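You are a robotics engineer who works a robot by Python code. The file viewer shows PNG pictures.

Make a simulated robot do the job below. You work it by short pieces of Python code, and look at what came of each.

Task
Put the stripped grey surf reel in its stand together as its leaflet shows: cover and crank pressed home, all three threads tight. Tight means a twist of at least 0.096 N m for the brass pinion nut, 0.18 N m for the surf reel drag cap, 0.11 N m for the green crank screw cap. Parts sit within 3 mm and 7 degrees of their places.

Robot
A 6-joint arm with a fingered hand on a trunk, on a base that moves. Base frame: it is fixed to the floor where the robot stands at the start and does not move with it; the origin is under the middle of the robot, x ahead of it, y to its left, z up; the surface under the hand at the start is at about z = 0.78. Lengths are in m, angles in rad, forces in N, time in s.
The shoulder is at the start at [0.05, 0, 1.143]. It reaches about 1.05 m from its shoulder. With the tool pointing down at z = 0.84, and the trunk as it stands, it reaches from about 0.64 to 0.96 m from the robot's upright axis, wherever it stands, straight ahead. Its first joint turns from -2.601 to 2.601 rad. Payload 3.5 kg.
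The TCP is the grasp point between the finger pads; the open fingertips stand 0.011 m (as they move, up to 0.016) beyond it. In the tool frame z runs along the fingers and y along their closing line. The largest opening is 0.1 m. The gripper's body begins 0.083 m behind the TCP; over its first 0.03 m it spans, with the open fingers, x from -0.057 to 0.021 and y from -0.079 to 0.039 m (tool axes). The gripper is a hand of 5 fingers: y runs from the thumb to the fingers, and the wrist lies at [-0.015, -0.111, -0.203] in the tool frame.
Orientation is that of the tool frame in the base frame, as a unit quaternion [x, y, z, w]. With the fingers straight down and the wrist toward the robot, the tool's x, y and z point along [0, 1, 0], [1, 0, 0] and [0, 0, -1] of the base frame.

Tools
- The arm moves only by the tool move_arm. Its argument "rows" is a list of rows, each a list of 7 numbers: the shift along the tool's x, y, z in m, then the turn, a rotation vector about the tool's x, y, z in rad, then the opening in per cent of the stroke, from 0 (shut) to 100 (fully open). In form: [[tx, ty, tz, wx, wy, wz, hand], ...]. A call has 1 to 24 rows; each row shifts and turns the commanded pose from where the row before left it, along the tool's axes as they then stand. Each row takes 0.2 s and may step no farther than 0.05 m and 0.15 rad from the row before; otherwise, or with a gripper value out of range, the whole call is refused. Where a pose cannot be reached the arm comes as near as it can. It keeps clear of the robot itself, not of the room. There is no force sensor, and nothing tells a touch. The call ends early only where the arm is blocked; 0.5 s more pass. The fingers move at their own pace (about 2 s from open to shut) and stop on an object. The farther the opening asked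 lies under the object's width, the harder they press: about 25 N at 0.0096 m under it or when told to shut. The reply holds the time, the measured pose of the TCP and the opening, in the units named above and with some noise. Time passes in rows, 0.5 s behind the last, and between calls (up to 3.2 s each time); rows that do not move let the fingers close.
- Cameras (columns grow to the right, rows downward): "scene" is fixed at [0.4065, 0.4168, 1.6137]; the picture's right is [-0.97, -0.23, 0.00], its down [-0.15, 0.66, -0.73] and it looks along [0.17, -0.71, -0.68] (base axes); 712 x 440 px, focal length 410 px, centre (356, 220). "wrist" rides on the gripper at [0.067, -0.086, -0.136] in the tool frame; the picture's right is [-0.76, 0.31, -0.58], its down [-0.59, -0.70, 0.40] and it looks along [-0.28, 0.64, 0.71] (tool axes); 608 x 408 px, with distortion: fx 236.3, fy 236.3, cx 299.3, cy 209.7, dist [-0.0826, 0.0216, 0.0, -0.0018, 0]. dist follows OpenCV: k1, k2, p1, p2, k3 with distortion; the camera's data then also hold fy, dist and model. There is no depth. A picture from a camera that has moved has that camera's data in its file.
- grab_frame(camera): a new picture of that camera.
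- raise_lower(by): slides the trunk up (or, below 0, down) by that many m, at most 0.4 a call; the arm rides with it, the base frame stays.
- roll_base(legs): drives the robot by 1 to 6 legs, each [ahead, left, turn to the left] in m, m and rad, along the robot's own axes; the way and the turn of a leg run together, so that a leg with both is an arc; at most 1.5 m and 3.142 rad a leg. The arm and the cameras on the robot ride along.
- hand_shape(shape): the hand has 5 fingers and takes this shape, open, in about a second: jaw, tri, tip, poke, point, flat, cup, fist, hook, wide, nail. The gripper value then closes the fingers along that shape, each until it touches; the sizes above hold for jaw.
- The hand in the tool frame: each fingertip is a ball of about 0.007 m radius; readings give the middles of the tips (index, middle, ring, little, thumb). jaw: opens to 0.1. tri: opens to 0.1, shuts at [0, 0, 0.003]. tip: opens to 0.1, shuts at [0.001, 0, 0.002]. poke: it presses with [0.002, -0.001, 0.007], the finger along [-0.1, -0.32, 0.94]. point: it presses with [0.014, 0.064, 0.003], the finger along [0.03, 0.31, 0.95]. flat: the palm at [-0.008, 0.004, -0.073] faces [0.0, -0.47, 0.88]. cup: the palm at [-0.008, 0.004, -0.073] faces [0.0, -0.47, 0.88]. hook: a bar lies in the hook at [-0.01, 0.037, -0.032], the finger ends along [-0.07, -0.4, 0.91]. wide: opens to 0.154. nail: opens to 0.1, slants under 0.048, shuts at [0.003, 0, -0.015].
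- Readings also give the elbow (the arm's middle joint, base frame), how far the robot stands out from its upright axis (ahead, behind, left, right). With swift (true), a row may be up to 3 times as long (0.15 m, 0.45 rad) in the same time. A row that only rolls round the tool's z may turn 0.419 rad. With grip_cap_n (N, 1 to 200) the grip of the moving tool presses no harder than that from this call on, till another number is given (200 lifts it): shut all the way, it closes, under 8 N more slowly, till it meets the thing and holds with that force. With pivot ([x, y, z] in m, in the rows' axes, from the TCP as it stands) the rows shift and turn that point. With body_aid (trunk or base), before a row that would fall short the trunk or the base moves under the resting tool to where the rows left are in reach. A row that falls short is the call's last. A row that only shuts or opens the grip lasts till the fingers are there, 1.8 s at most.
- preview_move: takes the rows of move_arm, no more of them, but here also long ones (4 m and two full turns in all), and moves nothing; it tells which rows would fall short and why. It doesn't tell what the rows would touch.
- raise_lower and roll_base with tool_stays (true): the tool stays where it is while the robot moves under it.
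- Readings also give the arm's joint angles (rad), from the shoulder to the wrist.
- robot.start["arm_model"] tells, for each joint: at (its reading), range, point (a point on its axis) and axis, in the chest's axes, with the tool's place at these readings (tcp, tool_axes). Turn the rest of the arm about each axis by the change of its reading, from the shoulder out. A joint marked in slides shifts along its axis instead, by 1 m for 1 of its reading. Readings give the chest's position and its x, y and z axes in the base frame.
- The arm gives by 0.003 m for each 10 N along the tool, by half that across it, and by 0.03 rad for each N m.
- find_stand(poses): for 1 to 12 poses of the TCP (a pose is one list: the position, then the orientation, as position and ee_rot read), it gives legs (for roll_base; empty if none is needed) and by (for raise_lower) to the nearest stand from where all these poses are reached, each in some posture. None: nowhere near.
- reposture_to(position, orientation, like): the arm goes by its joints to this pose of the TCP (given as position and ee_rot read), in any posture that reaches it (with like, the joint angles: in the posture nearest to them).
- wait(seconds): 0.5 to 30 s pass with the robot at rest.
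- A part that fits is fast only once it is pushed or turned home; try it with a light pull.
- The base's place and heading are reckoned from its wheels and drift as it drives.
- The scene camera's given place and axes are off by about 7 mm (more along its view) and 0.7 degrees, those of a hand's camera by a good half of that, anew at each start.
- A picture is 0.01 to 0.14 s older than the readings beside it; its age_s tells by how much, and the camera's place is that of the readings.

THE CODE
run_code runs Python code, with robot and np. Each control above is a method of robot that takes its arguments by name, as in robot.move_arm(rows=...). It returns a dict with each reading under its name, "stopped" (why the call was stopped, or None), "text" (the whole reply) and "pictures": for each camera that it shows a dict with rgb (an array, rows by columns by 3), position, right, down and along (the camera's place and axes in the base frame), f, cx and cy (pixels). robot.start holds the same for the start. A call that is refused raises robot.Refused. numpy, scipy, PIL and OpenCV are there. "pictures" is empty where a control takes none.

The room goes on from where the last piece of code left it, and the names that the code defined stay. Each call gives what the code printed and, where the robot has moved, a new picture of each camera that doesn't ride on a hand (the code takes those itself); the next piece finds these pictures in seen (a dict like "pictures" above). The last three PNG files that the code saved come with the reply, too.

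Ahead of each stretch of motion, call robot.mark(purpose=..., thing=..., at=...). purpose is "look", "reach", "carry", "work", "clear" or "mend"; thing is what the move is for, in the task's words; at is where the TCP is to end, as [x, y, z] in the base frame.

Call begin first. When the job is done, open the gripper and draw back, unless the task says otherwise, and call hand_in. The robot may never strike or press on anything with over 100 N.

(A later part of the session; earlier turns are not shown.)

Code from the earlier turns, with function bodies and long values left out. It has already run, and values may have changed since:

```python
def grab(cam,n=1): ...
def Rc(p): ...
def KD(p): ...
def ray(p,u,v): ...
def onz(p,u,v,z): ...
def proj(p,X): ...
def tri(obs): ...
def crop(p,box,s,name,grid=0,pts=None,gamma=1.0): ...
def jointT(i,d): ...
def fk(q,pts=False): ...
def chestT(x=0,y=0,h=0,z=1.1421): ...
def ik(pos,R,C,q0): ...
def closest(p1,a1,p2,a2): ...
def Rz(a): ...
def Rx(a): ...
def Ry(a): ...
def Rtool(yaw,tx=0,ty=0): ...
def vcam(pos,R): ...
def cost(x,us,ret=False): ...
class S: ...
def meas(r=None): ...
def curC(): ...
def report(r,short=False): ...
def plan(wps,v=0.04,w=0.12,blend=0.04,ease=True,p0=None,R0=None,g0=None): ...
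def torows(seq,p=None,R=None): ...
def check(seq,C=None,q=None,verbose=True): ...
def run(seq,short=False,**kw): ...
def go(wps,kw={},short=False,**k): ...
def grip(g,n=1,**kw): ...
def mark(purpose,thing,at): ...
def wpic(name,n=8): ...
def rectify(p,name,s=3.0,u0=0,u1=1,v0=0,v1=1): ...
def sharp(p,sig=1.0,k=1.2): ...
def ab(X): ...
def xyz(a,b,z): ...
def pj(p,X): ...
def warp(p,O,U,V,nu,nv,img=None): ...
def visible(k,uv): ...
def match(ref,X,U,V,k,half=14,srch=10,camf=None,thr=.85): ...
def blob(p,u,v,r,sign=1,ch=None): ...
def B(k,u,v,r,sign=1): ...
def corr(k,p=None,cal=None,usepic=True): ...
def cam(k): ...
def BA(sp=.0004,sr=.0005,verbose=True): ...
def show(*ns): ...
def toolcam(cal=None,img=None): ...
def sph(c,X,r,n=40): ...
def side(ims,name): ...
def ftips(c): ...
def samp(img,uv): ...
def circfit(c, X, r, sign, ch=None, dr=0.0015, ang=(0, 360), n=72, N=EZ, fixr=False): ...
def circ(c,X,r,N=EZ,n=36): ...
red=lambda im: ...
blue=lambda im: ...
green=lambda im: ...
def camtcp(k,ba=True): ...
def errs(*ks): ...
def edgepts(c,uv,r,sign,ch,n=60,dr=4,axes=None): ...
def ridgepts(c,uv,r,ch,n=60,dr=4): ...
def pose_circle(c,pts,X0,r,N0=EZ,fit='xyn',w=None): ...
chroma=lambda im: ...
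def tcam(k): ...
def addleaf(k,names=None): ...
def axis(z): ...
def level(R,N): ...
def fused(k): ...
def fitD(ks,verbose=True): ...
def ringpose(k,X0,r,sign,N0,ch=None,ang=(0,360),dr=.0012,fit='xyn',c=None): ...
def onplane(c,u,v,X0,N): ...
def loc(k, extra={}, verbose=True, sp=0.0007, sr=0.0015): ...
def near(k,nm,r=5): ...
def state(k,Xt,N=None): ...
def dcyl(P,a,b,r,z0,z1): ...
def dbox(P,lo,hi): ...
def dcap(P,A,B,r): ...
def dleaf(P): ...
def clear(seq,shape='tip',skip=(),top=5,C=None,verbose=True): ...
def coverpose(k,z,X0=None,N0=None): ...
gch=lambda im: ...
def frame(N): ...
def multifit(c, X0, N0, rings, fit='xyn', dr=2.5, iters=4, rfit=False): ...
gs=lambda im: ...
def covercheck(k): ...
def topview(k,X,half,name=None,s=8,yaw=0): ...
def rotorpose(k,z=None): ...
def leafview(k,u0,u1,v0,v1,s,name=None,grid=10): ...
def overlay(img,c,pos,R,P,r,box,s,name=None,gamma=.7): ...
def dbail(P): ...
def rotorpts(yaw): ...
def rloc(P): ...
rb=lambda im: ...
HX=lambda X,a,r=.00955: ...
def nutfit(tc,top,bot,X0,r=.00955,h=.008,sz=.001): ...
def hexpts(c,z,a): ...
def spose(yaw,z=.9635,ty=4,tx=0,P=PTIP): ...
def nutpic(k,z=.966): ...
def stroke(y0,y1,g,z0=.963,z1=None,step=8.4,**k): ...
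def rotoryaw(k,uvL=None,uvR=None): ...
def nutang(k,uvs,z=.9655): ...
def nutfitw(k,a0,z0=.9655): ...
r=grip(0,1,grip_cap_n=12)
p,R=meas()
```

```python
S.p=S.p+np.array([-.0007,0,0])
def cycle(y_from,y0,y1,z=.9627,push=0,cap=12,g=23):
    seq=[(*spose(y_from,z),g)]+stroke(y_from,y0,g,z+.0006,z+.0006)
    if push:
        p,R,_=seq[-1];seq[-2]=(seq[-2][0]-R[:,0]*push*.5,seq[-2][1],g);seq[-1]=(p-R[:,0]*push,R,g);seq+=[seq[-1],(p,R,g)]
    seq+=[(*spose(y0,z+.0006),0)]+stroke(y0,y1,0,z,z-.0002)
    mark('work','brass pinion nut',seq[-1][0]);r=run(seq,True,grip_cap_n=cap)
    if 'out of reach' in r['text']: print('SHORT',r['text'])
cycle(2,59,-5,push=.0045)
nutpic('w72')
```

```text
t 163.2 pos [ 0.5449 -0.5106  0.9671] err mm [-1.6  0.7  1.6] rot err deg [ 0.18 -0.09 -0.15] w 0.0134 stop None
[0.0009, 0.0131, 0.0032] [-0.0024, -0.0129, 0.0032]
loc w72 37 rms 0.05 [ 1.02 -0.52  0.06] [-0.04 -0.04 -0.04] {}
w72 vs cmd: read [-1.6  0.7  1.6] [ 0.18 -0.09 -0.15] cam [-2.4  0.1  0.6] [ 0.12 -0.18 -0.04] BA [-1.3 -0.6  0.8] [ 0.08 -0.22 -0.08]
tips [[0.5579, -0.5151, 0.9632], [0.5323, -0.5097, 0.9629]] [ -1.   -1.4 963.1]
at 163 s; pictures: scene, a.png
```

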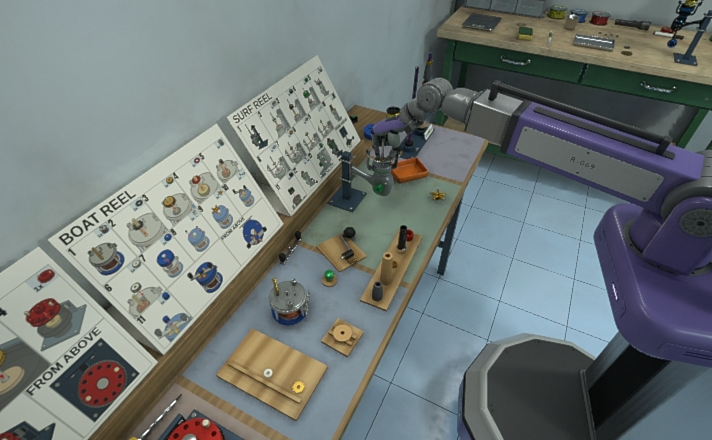

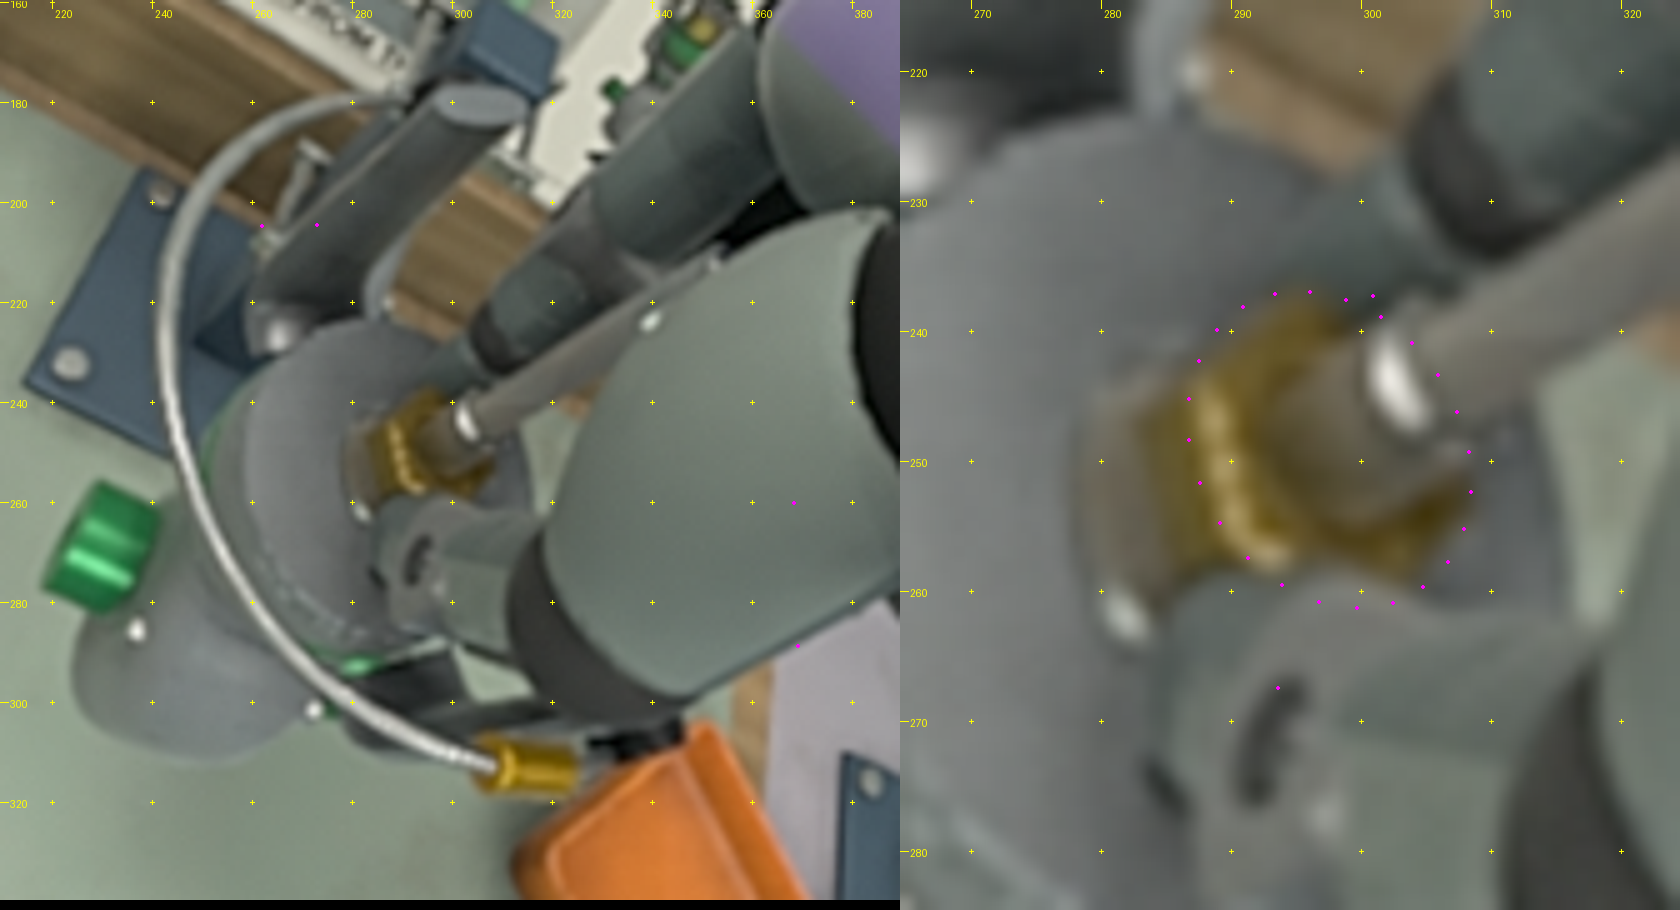

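```python
print(rotoryaw('w72',(306,180.5)),rotoryaw('w71',(277.3,193)))
mark('work','brass pinion nut',spose(59,.964)[0])
run([(*spose(-5,.9627),23),(*spose(2,.9642),23)],True)
nutpic('w73')
def aligned(k,X=None,half=.016,s=24,z=.9655):
    return topview(k,axis(z),half,s=s,yaw=-14)
side([aligned('w64'),aligned('w73')],'b.png')
```

```text
[(-159.1, 39.7)] [(-109.1, 40.1)]
t 164.7 pos [ 0.5486 -0.5099  0.9671] err mm [ 2.   1.3 -0.1] rot err deg [ 0.16  0.01 -0.27] w 0.0247 stop None
[-0.0006, 0.0175, 0.0041] [-0.0024, -0.0196, 0.0023]
loc w73 34 rms 0.05 [ 0.17  0.52 -0.34] [-0.04 -0.    0.  ] {}
w73 vs cmd: read [ 2.   1.3 -0.1] [ 0.16  0.01 -0.27] cam [ 1.4 -0.8  0.1] [ 0.03 -0.06 -0.23] BA [ 1.5 -0.4 -0.1] [-0.01 -0.06 -0.23]
tips [[0.5651, -0.5156, 0.9629], [0.5285, -0.5097, 0.9646]] [  0.7  -1.7 963.8]
at 165 s; pictures: scene, a.png, b.png
```

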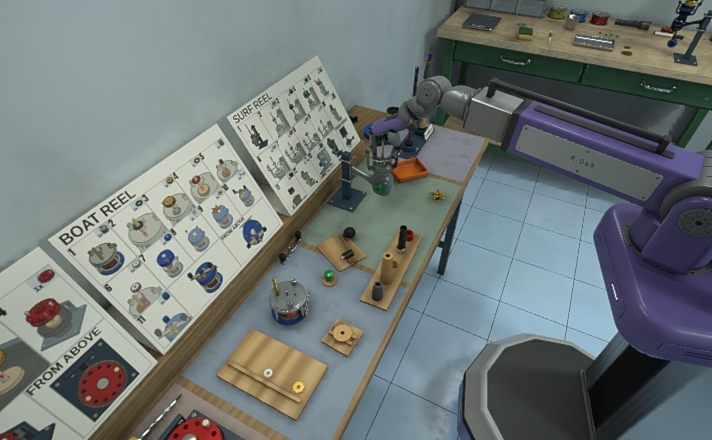

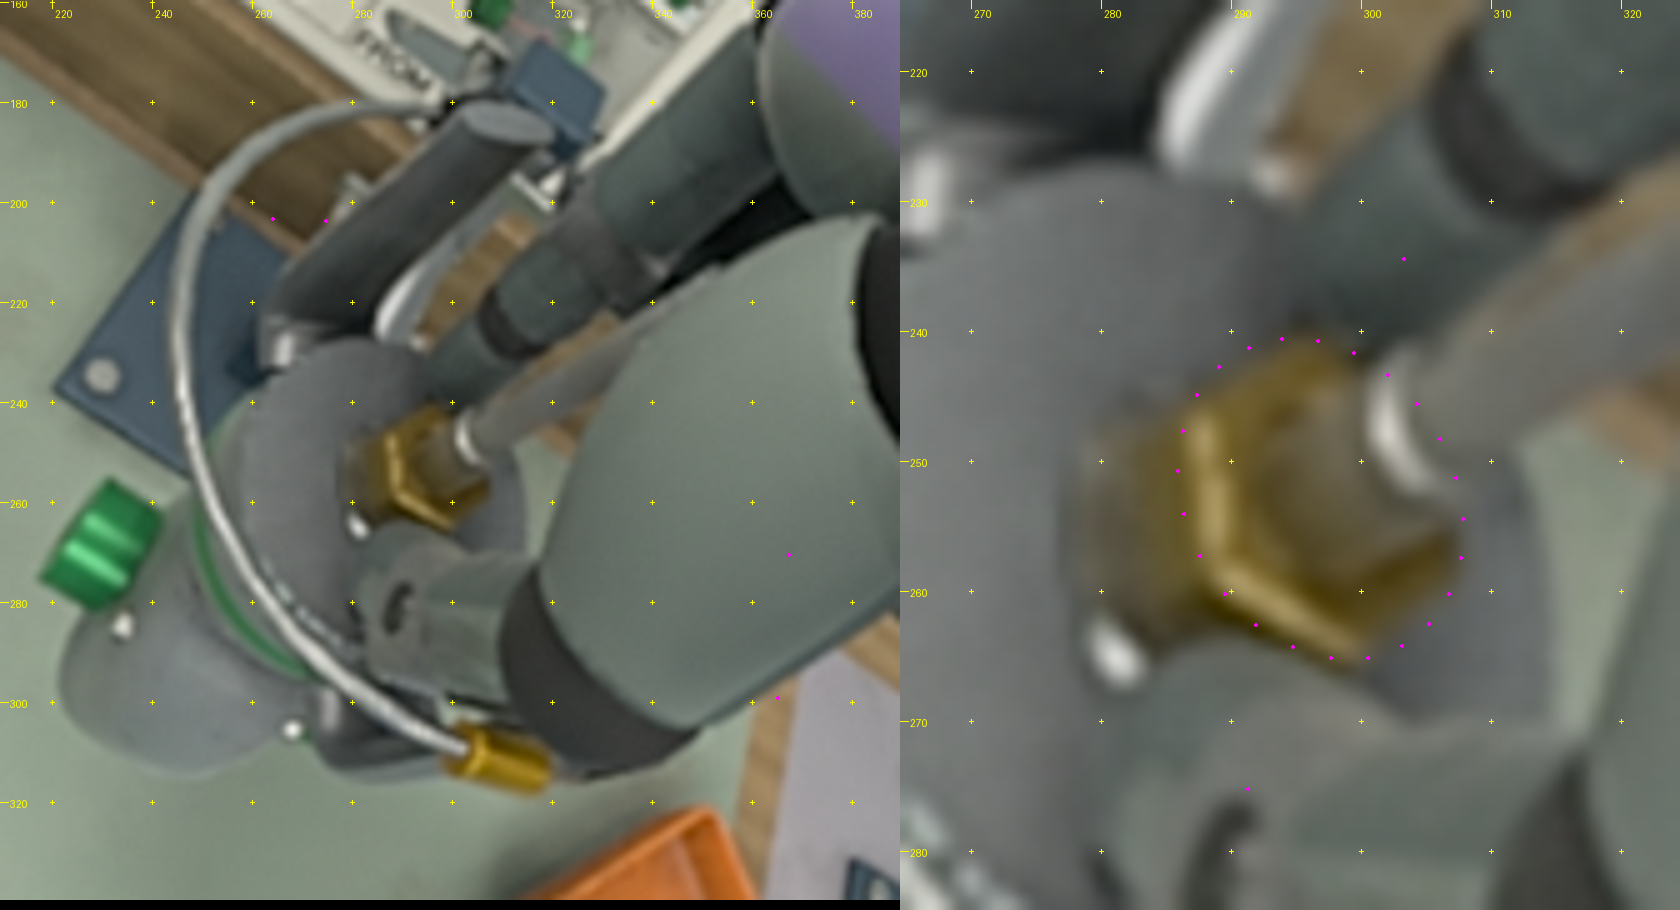

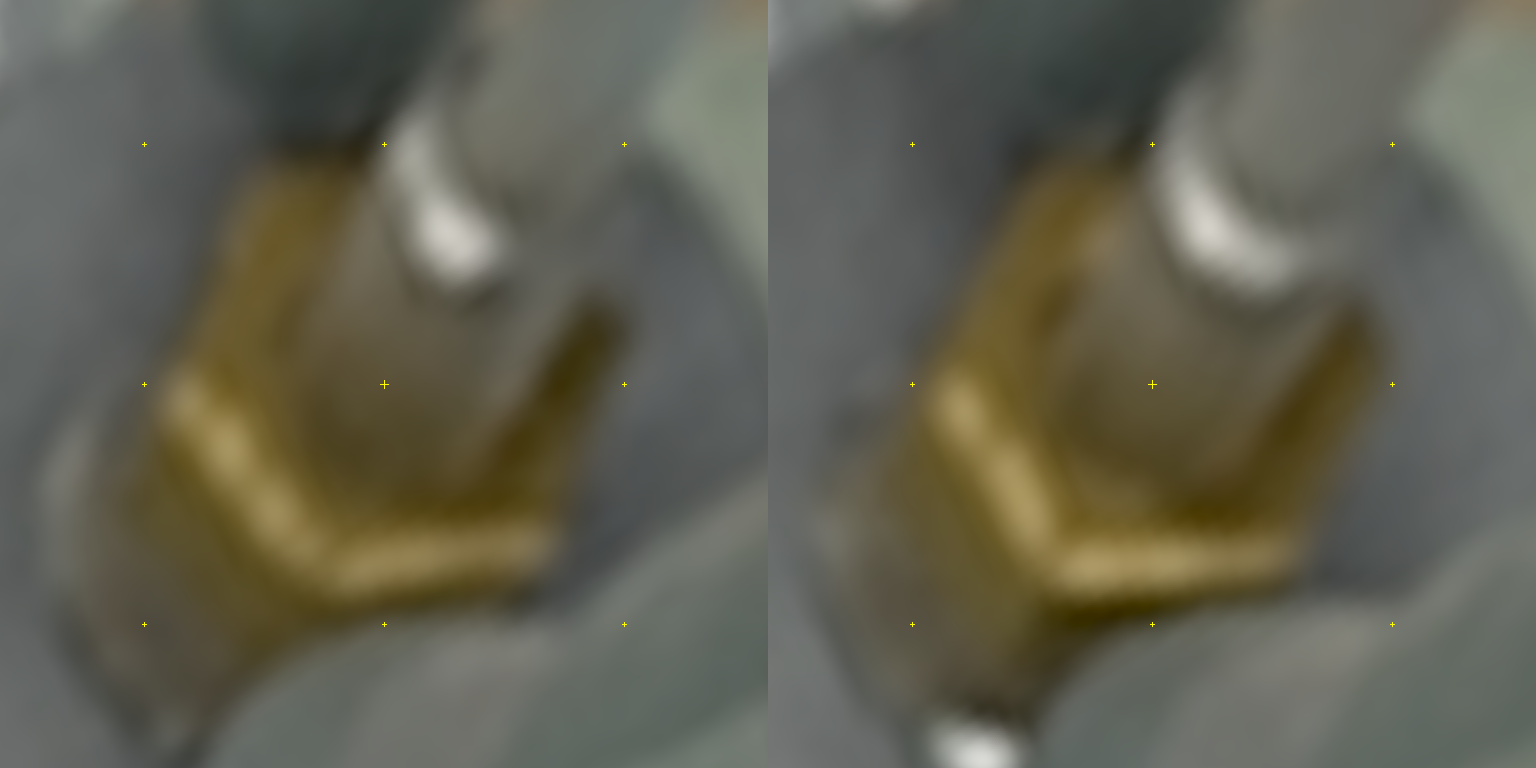

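```python
S.p=S.p+np.array([.0007,0,0])
mark('work','brass pinion nut',spose(29,.9635)[0])
r=run(stroke(2,59,23,.9642,.9642),True)
wpic('w74');print(S.last['fingertips'][0],S.last['fingertips'][4]);errs('w74')
r=run([(*spose(59,.9638),0)]+stroke(59,29,0,.9636,.9636),True,grip_cap_n=12)
nutpic('w75')
side([aligned('w74'),aligned('w75')],'b.png')
crop(sharp(cam('w74')),(210,160,390,340),5,'c.png',grid=20,gamma=.8,pts=pj(cam('w74'),np.array(list(rotorpts(-104).values()))))
```

```text
t 166.7 pos [ 0.5471 -0.51    0.9683] err mm [0.5 0.7 1.1] rot err deg [ 0.15 -0.09 -0.44] w 0.0223 stop None
[-0.0002, 0.0195, 0.0043] [0.0008, -0.0197, 0.0036]
w74 vs cmd: read [0.5 0.7 1.1] [ 0.15 -0.09 -0.44] cam [ 0.9 -1.   1.5] [ 0.16 -0.13 -0.44] BA [ 0.9 -1.   1.5] [ 0.16 -0.13 -0.44]
t 169.1 pos [ 0.5458 -0.5115  0.9669] err mm [-0.9 -0.5  0.3] rot err deg [-0.    0.06 -0.37] w 0.0211 stop None
[0.0013, 0.0134, 0.0029] [0.0002, -0.0138, 0.0018]
loc w75 29 rms 0.05 [-0.3  -0.44 -0.16] [ 0.02 -0.04 -0.02] {}
w75 vs cmd: read [-0.9 -0.5  0.3] [-0.    0.06 -0.37] cam [-0.7  0.1 -0.2] [ 0.12 -0.   -0.37] BA [-0.9 -0.3 -0.3] [ 0.13 -0.05 -0.38]
tips [[0.5583, -0.5064, 0.9635], [0.5323, -0.5145, 0.9645]] [ -0.8   0.5 964. ]
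at 169 s; pictures: scene, a.png, b.png, c.png
```

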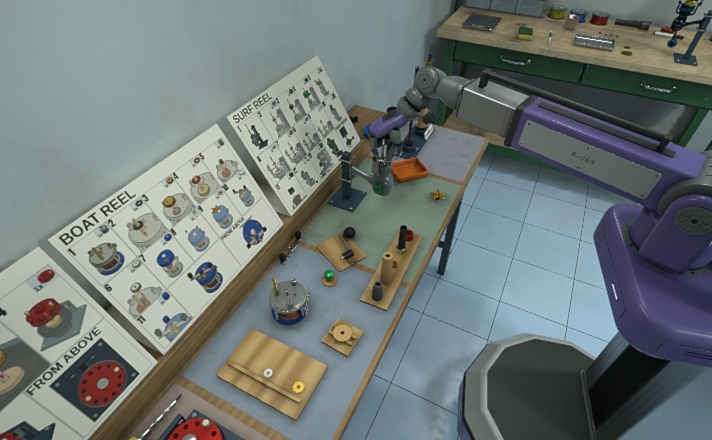

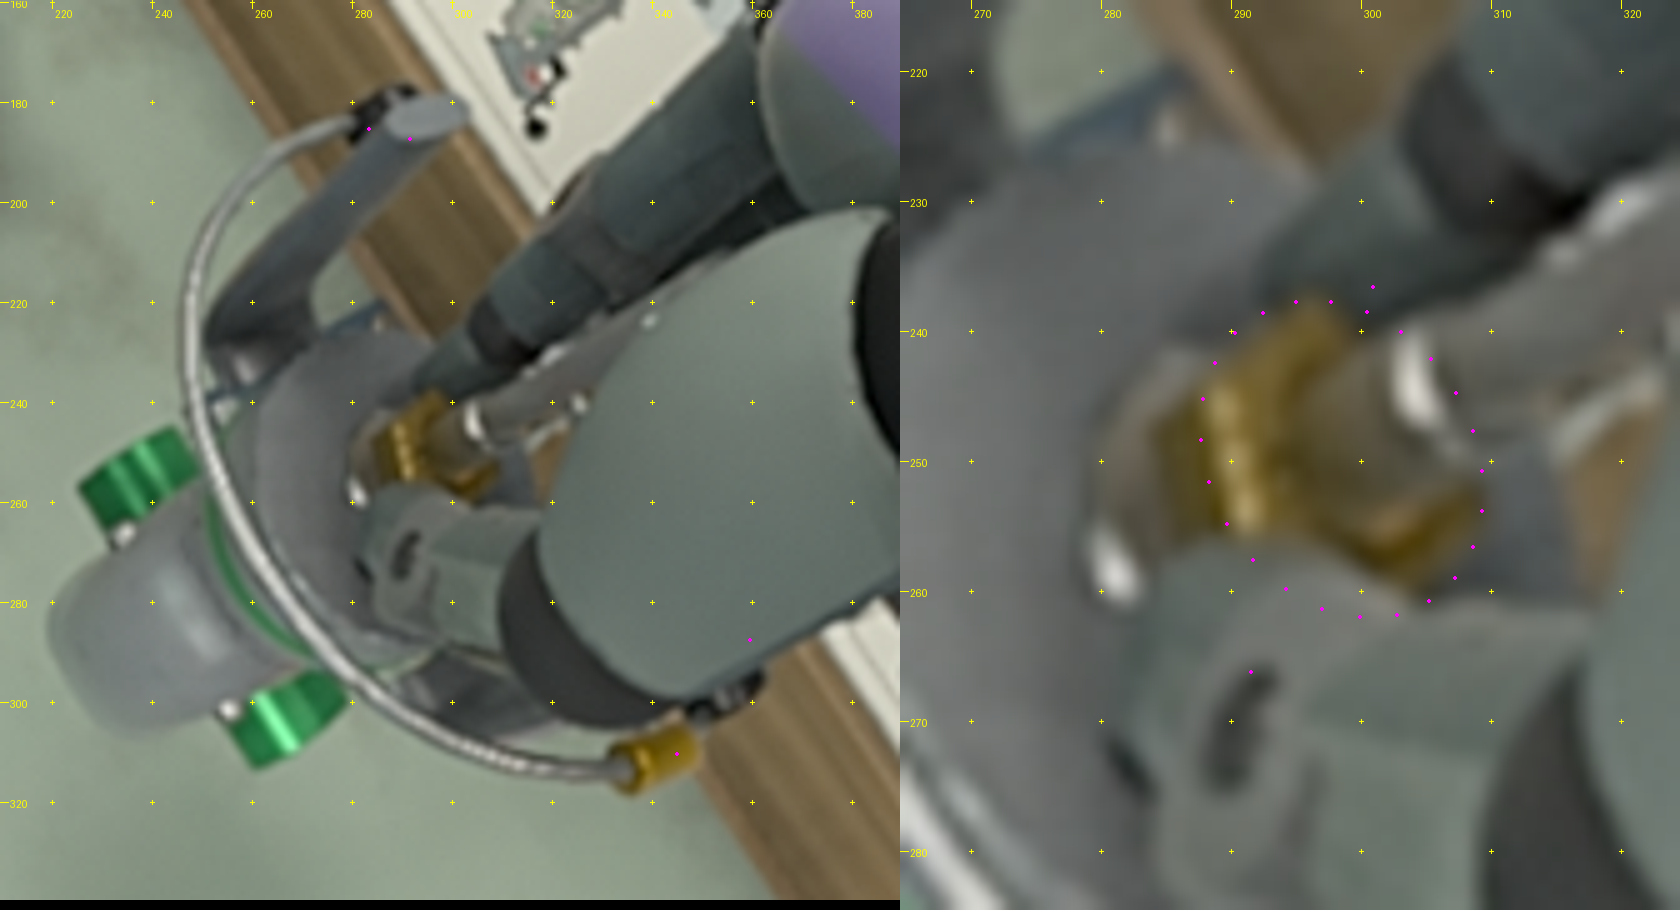

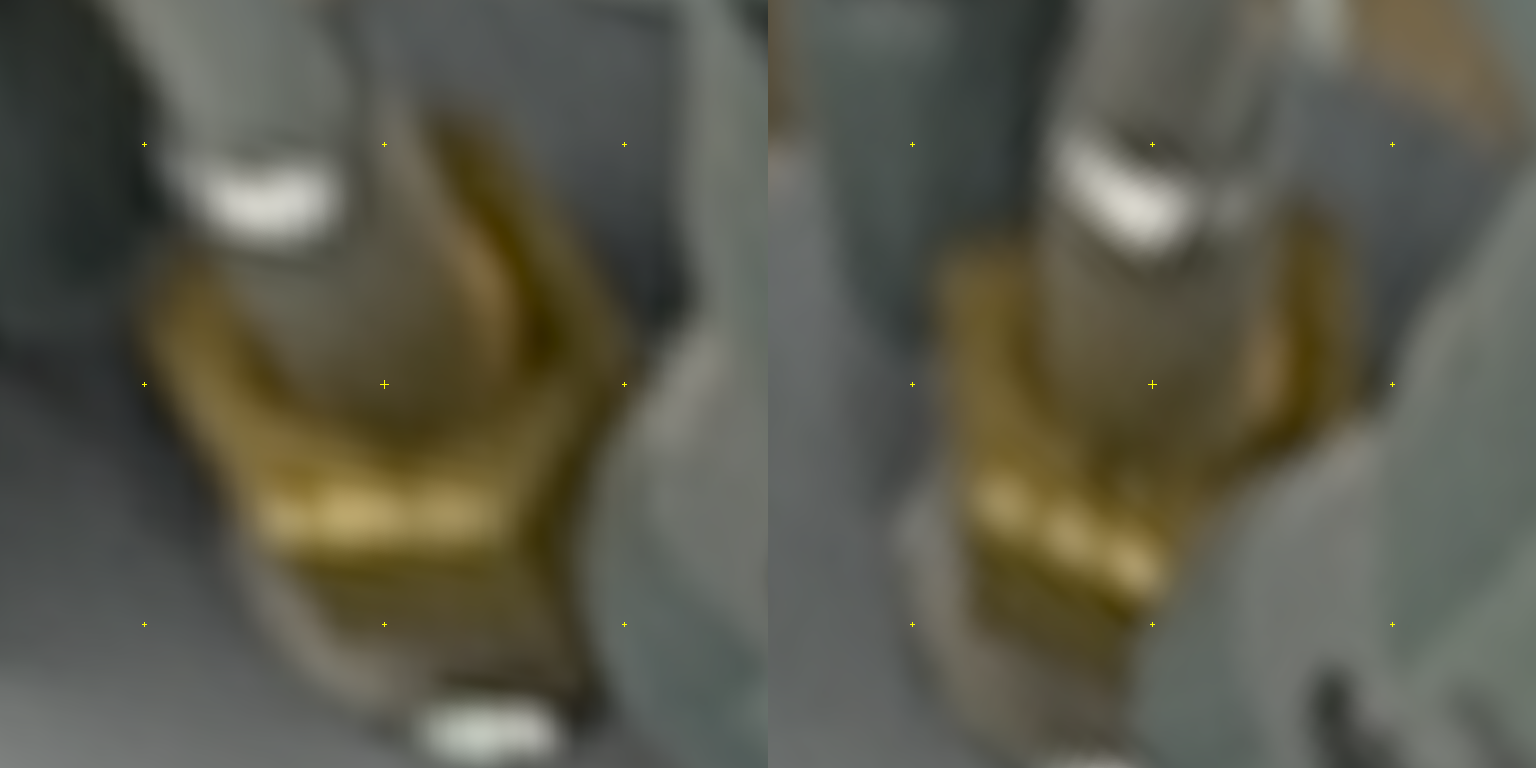

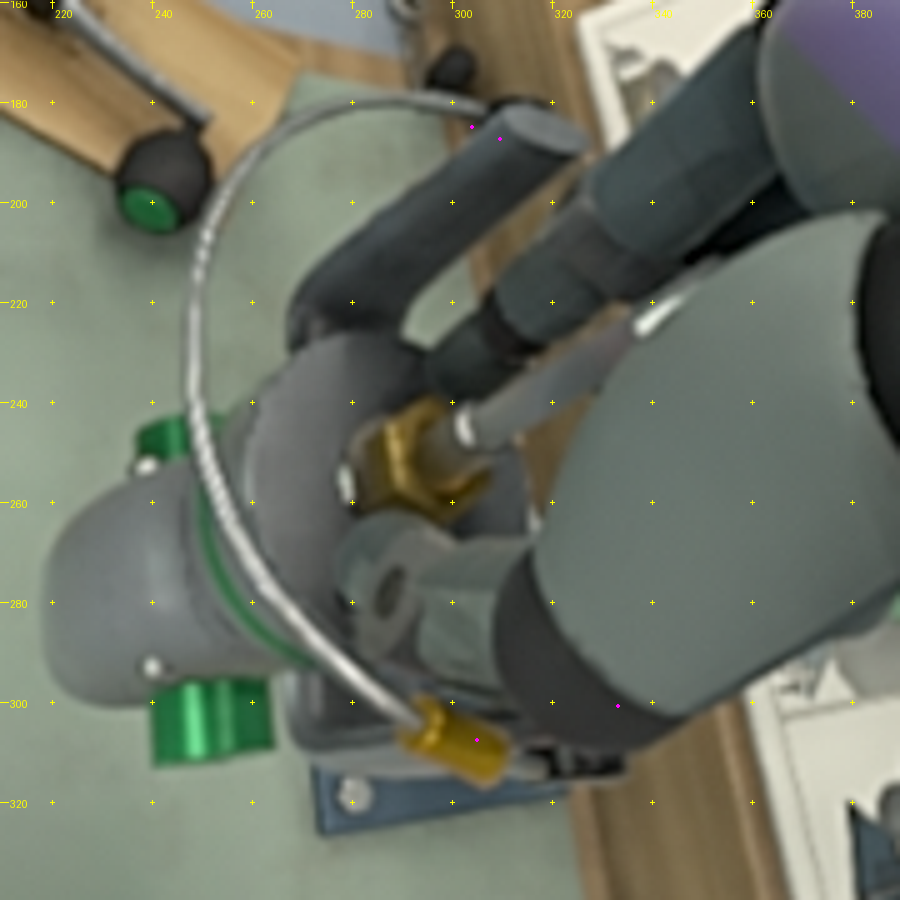

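```python
NP=[75]
def npic():
    NP[0]+=1;k='w%d'%NP[0];wpic(k,6);r=S.last;print(k,'tips',r['fingertips'][0],r['fingertips'][4]);return k
def tv(k,s=16): return topview(k,axis(.9655),.016,s=s,yaw=-14)
def sheet(ks):
    I=[tv(k) for k in ks];J=[crop(cam(k),(230,165,380,330),512/150,None,gamma=.8,pts=pj(cam(k),np.array(list(rotorpts(-104).values())))) for k in ks]
    side(I,'a.png');side(J,'b.png')
def nutcycle(z=.9636,cap=12,ymid=29,push=0):
    ks=[]
    mark('work','brass pinion nut',spose(-6,z)[0])
    run(stroke(S.yaw,-6,0,z,z),True);ks.append(npic())
    seq=[(*spose(-6,z),23)]+stroke(-6,59,23,z+.0005,z+.0005)
    if push:
        p,R,g=seq[-1];seq[-2]=(seq[-2][0]-R[:,0]*push*.5,seq[-2][1],g);seq[-1]=(p-R[:,0]*push,R,g);seq+=[(p,R,g)]
    mark('work','brass pinion nut',spose(ymid,z)[0])
    r=run(seq+[(*spose(59,z+.0002),0)]+stroke(59,ymid,0,z,z),True,grip_cap_n=cap);S.yaw=ymid;ks.append(npic())
    if 'out of reach' in r['text']: print('SHORT',r['text'])
    return ks
S.yaw=29
ks=nutcycle();sheet(['w75']+ks)
```

```text
t 170.7 pos [ 0.5457 -0.5113  0.9671] err mm [-0.8 -0.   0.5] rot err deg [-0.   -0.2  -0.05] w 0.0192 stop None
w76 tips [0.0013, 0.0134, 0.0029] [-0.0004, -0.0142, 0.0028]
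t 176.2 pos [ 0.5479 -0.5097  0.9677] err mm [1.2 1.3 1.1] rot err deg [ 0.13  0.25 -0.52] w 0.009 stop None
w77 tips [0.0009, 0.0107, 0.0032] [-0.0016, -0.0147, 0.0035]
at 176 s; pictures: scene, a.png, b.png
```

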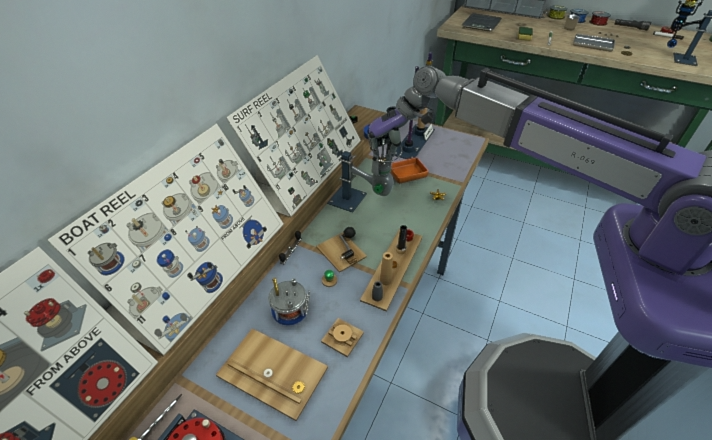

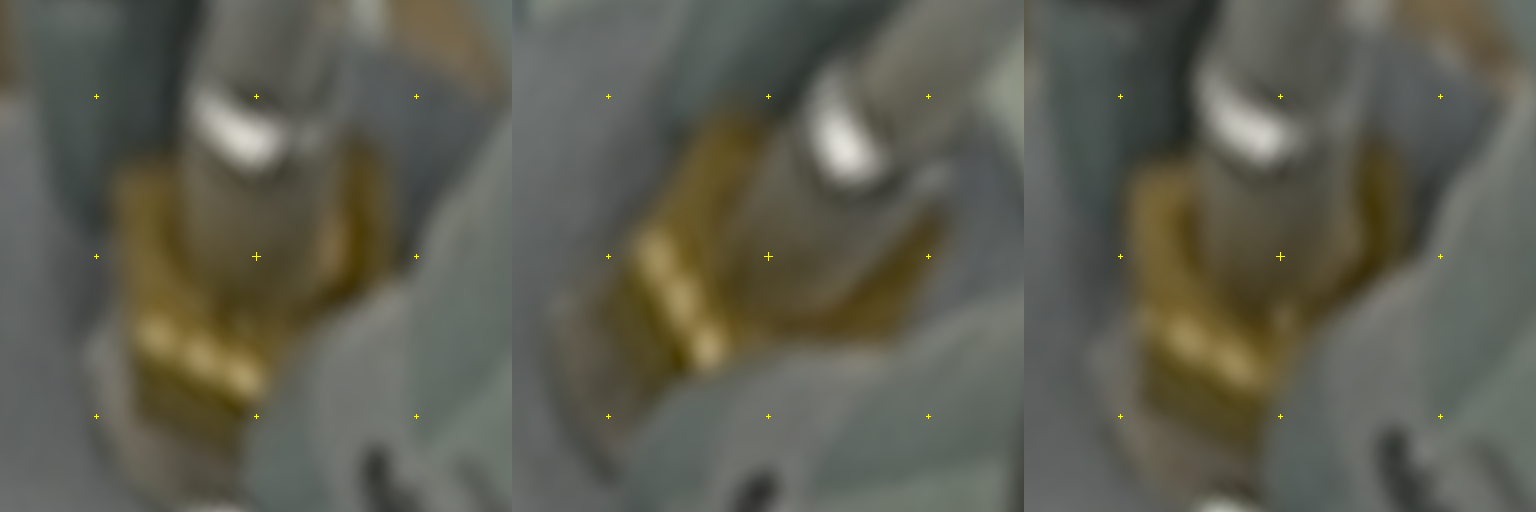

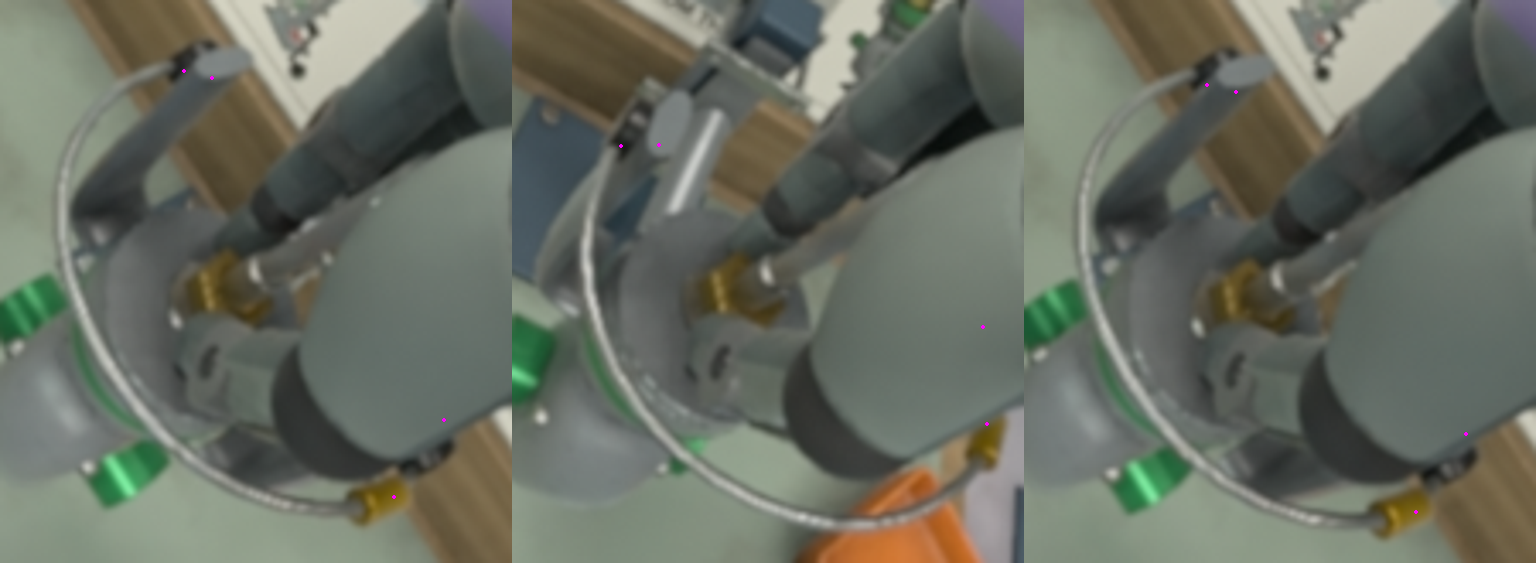

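```python
ks=nutcycle(z=.963);sheet(['w77']+ks);errs(*ks)
```

```text
t 177.8 pos [ 0.5472 -0.5103  0.9683] err mm [0.7 1.  2.3] rot err deg [ 0.19 -0.06 -0.2 ] w 0.0089 stop None
w78 tips [0.0006, 0.0112, 0.0021] [-0.0007, -0.0141, 0.0025]
t 182.9 pos [ 0.5465 -0.5114  0.9668] err mm [-0.2 -0.4  0.8] rot err deg [ 0.04  0.31 -0.52] w 0.0103 stop None
w79 tips [0.0008, 0.0117, 0.0038] [0.0004, -0.0143, 0.0029]
w78 vs cmd: read [0.7 1.  2.3] [ 0.19 -0.06 -0.2 ] cam [ 0.3 -0.8  1.6] [ 0.17 -0.12 -0.22] BA [ 0.3 -0.8  1.6] [ 0.17 -0.12 -0.22]
w79 vs cmd: read [-0.2 -0.4  0.8] [ 0.04  0.31 -0.52] cam [0.4 0.1 0.4] [ 0.1   0.18 -0.35] BA [0.4 0.1 0.4] [ 0.1   0.18 -0.35]
at 183 s; pictures: scene, a.png, b.png
```

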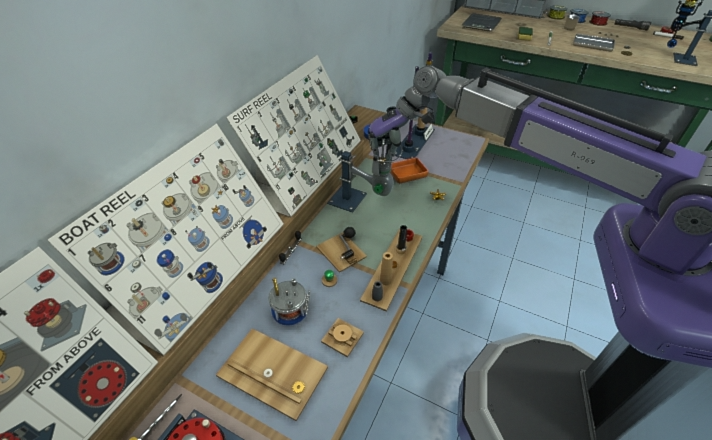

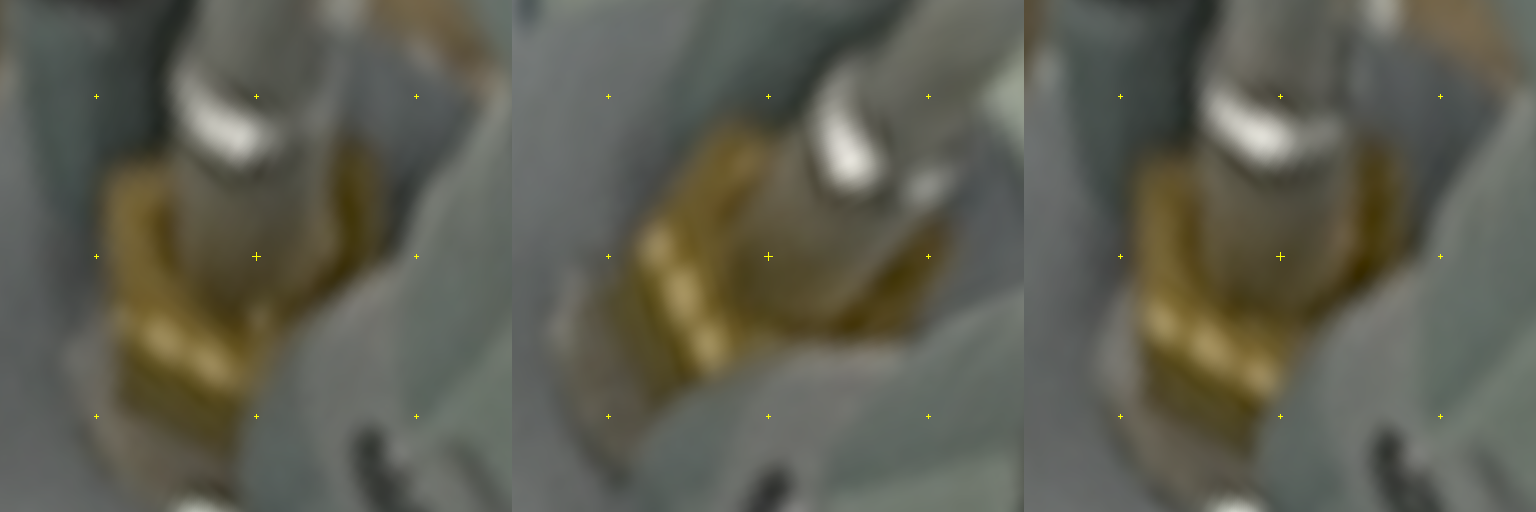

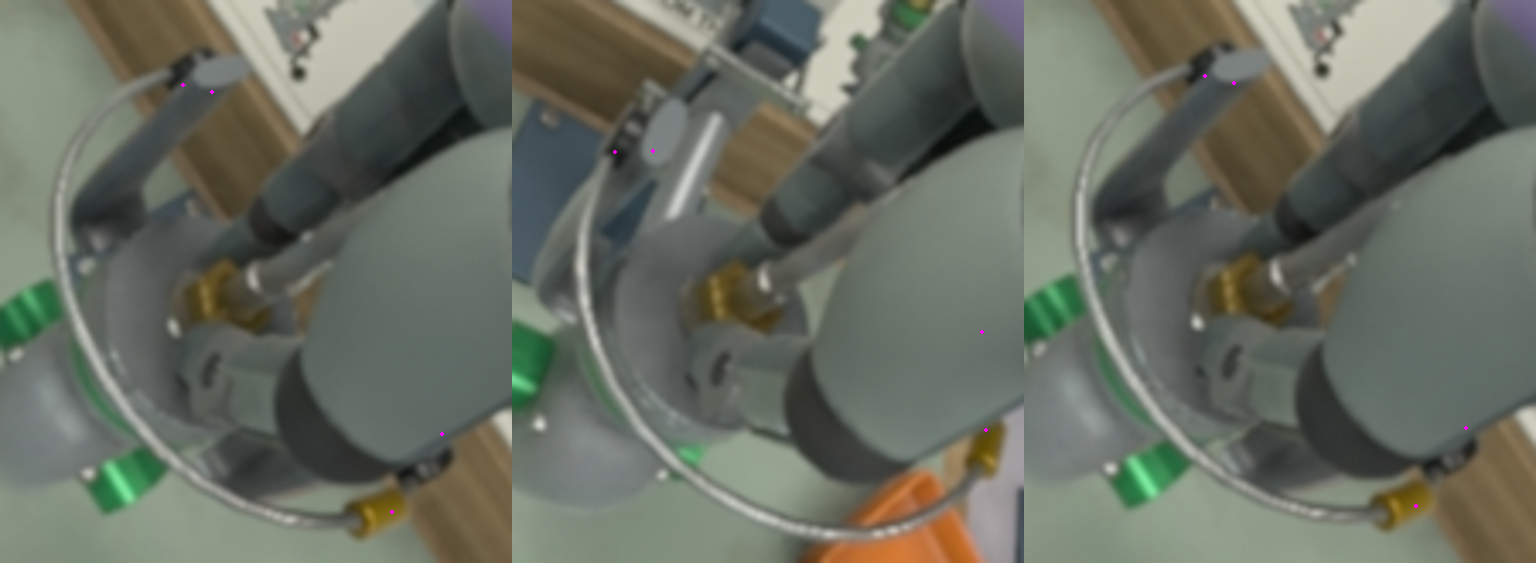

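```python
ks=nutcycle(z=.963);errs(*ks)
for k in('w76','w77','w78','w79',*ks): loc(k)
sheet(['w79']+ks)
side([topview(k,axis(.9655),.014,s=17,yaw=-14+29) for k in('w75','w77','w79',ks[1])],'c.png')
```

```text
t 184.4 pos [ 0.5463 -0.5118  0.9668] err mm [-0.2 -0.5  0.8] rot err deg [-0.22 -0.07 -0.14] w 0.0098 stop None
w80 tips [0.0008, 0.0117, 0.0038] [-0.0006, -0.0154, 0.0025]
t 189.0 pos [ 0.5471 -0.5115  0.967 ] err mm [ 0.4 -0.5  1. ] rot err deg [-0.07 -0.03 -0.37] w 0.0135 stop None
w81 tips [0.0008, 0.0117, 0.0038] [-0.0001, -0.0152, 0.0025]
w80 vs cmd: read [-0.2 -0.5  0.8] [-0.22 -0.07 -0.14] cam [-1.2 -0.4  0.2] [-0.16  0.06 -0.07] BA [-1.2 -0.4  0.2] [-0.16  0.06 -0.07]
w81 vs cmd: read [ 0.4 -0.5  1. ] [-0.07 -0.03 -0.37] cam [ 0.6 -1.2  1.6] [-0.06 -0.14 -0.42] BA [ 0.6 -1.2  1.6] [-0.06 -0.14 -0.42]
loc w76 37 rms 0.05 [ 0.11  0.76 -0.77] [-0.03  0.02  0.04] {}
loc w77 29 rms 0.05 [ 0.33 -0.64 -1.21] [-0.02  0.02  0.02] {}
loc w78 37 rms 0.05 [ 0.34  1.01 -0.72] [ 0.01  0.   -0.01] {}
loc w79 29 rms 0.04 [-0.57 -0.35 -0.17] [-0.06 -0.03 -0.  ] {}
loc w80 37 rms 0.05 [0.57 0.45 0.4 ] [-0.02 -0.09  0.02] {}
loc w81 29 rms 0.04 [-0.14 -0.07 -0.73] [-0.02  0.04  0.04] {}
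at 189 s; pictures: scene, a.png, b.png, c.png
```

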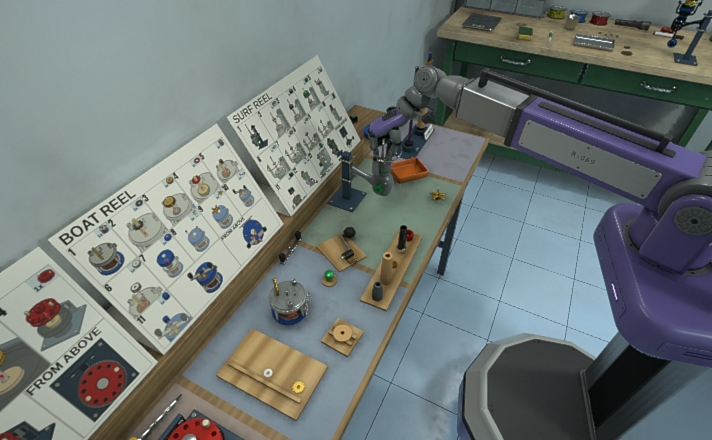

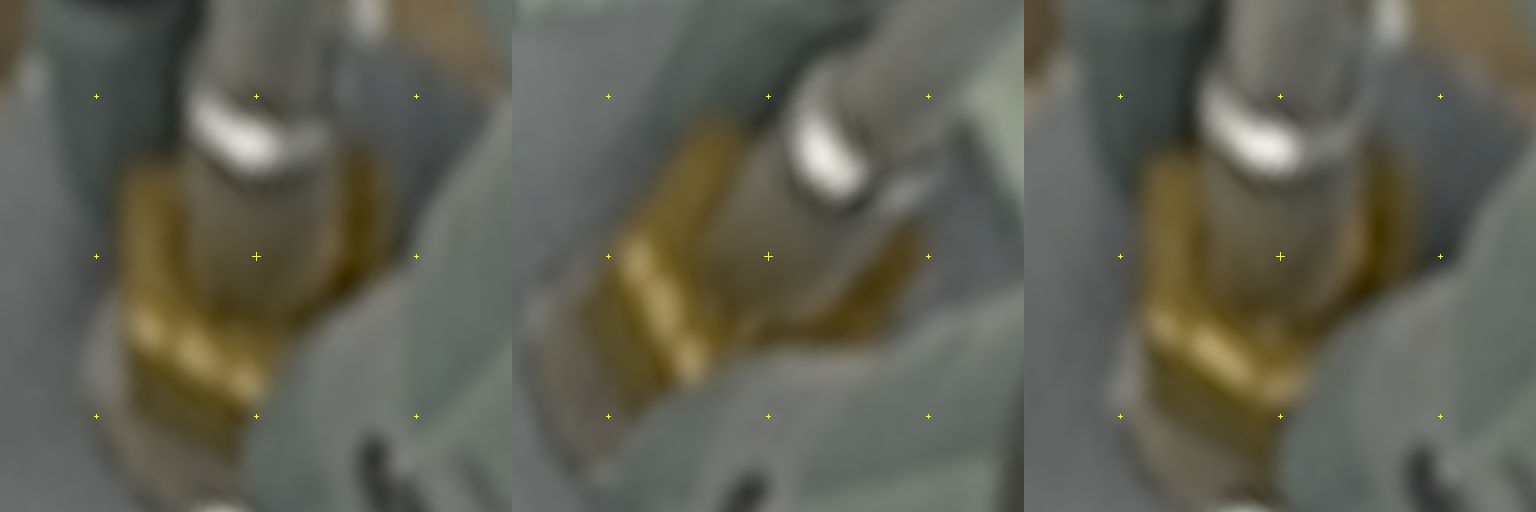

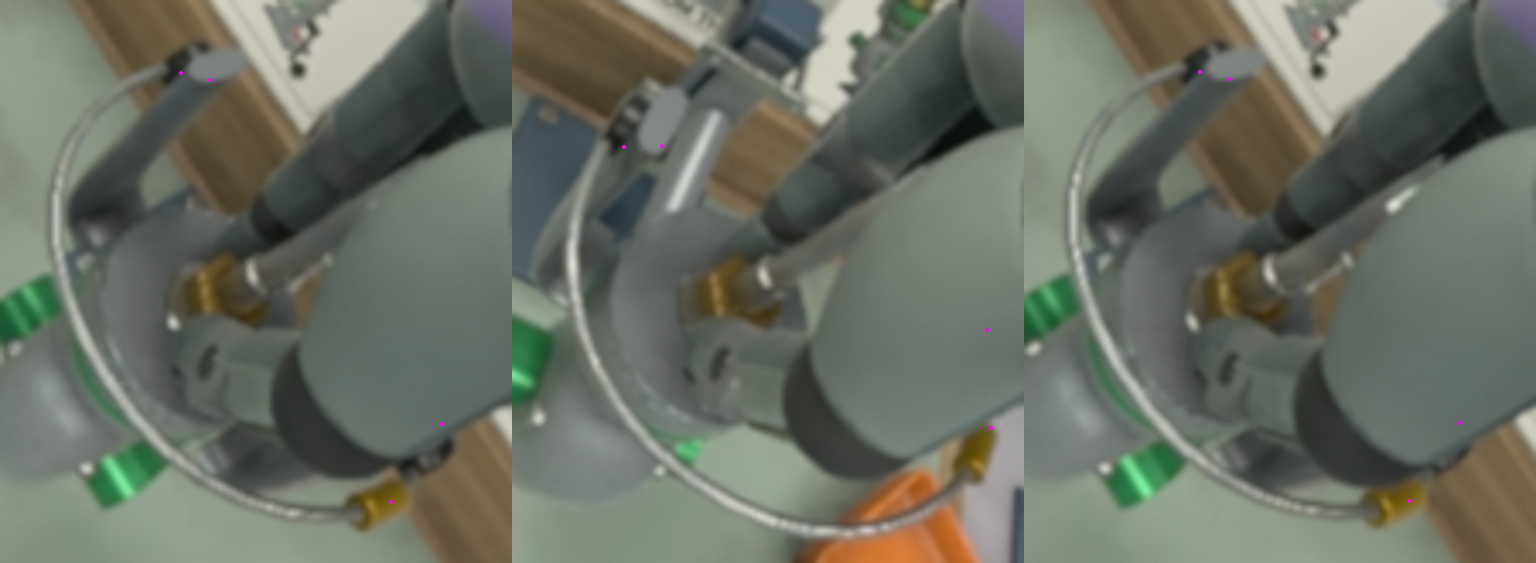

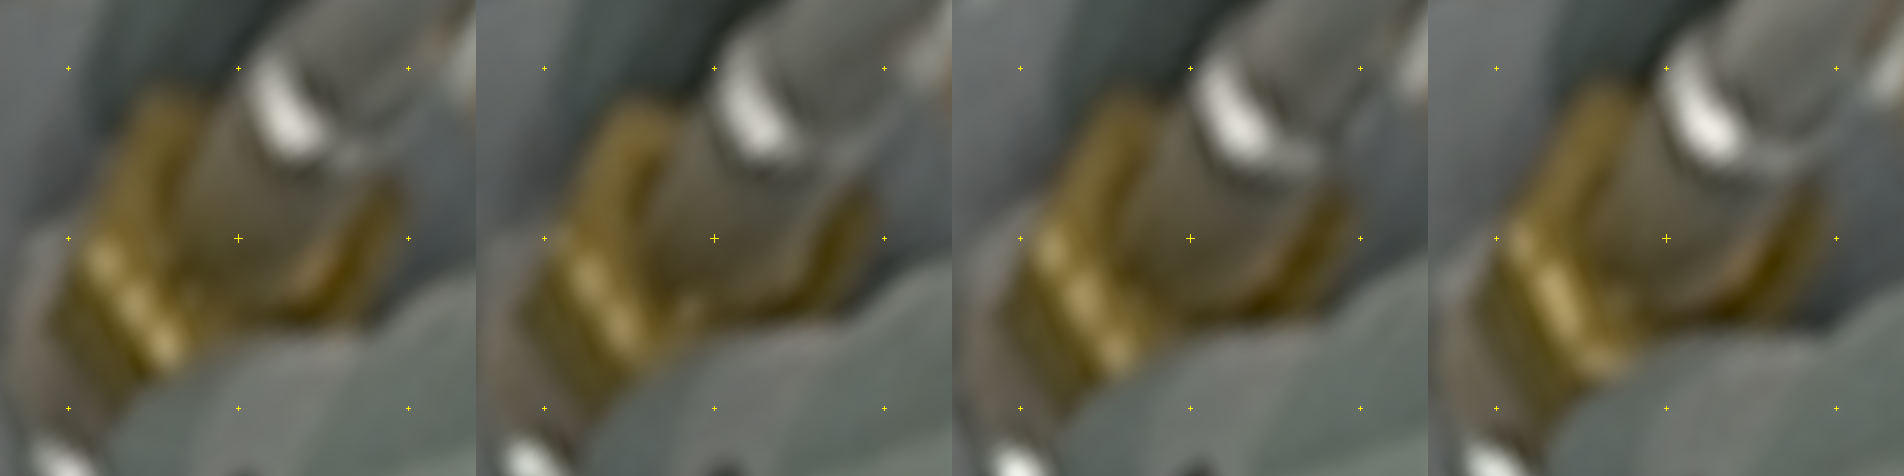

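```python
mark('work','brass pinion nut',spose(29,.967)[0])
run([(*spose(29,.965),0),(*spose(29,.967),0)],True)
k=npic();loc(k);errs(k)
side([topview(k_,axis(.9655),.016,s=24,yaw=-14+29) for k_ in('w81',k)],'c.png')
```

```text
t 189.9 pos [ 0.5471 -0.5128  0.969 ] err mm [ 0.4 -1.8 -1. ] rot err deg [-0.32  0.01 -0.27] w 0.0101 stop None
w82 tips [0.0017, 0.0126, 0.003] [0.0, -0.0142, 0.0033]
loc w82 29 rms 0.05 [ 1.27 -0.44 -0.49] [-0.05 -0.04  0.  ] {}
w82 vs cmd: read [ 0.4 -1.8 -1. ] [-0.32  0.01 -0.27] cam [-1.2 -0.7 -1.3] [-0.16  0.02 -0.28] BA [ 0.2 -1.3 -1.7] [-0.22 -0.01 -0.27]
at 190 s; pictures: scene, c.png
```

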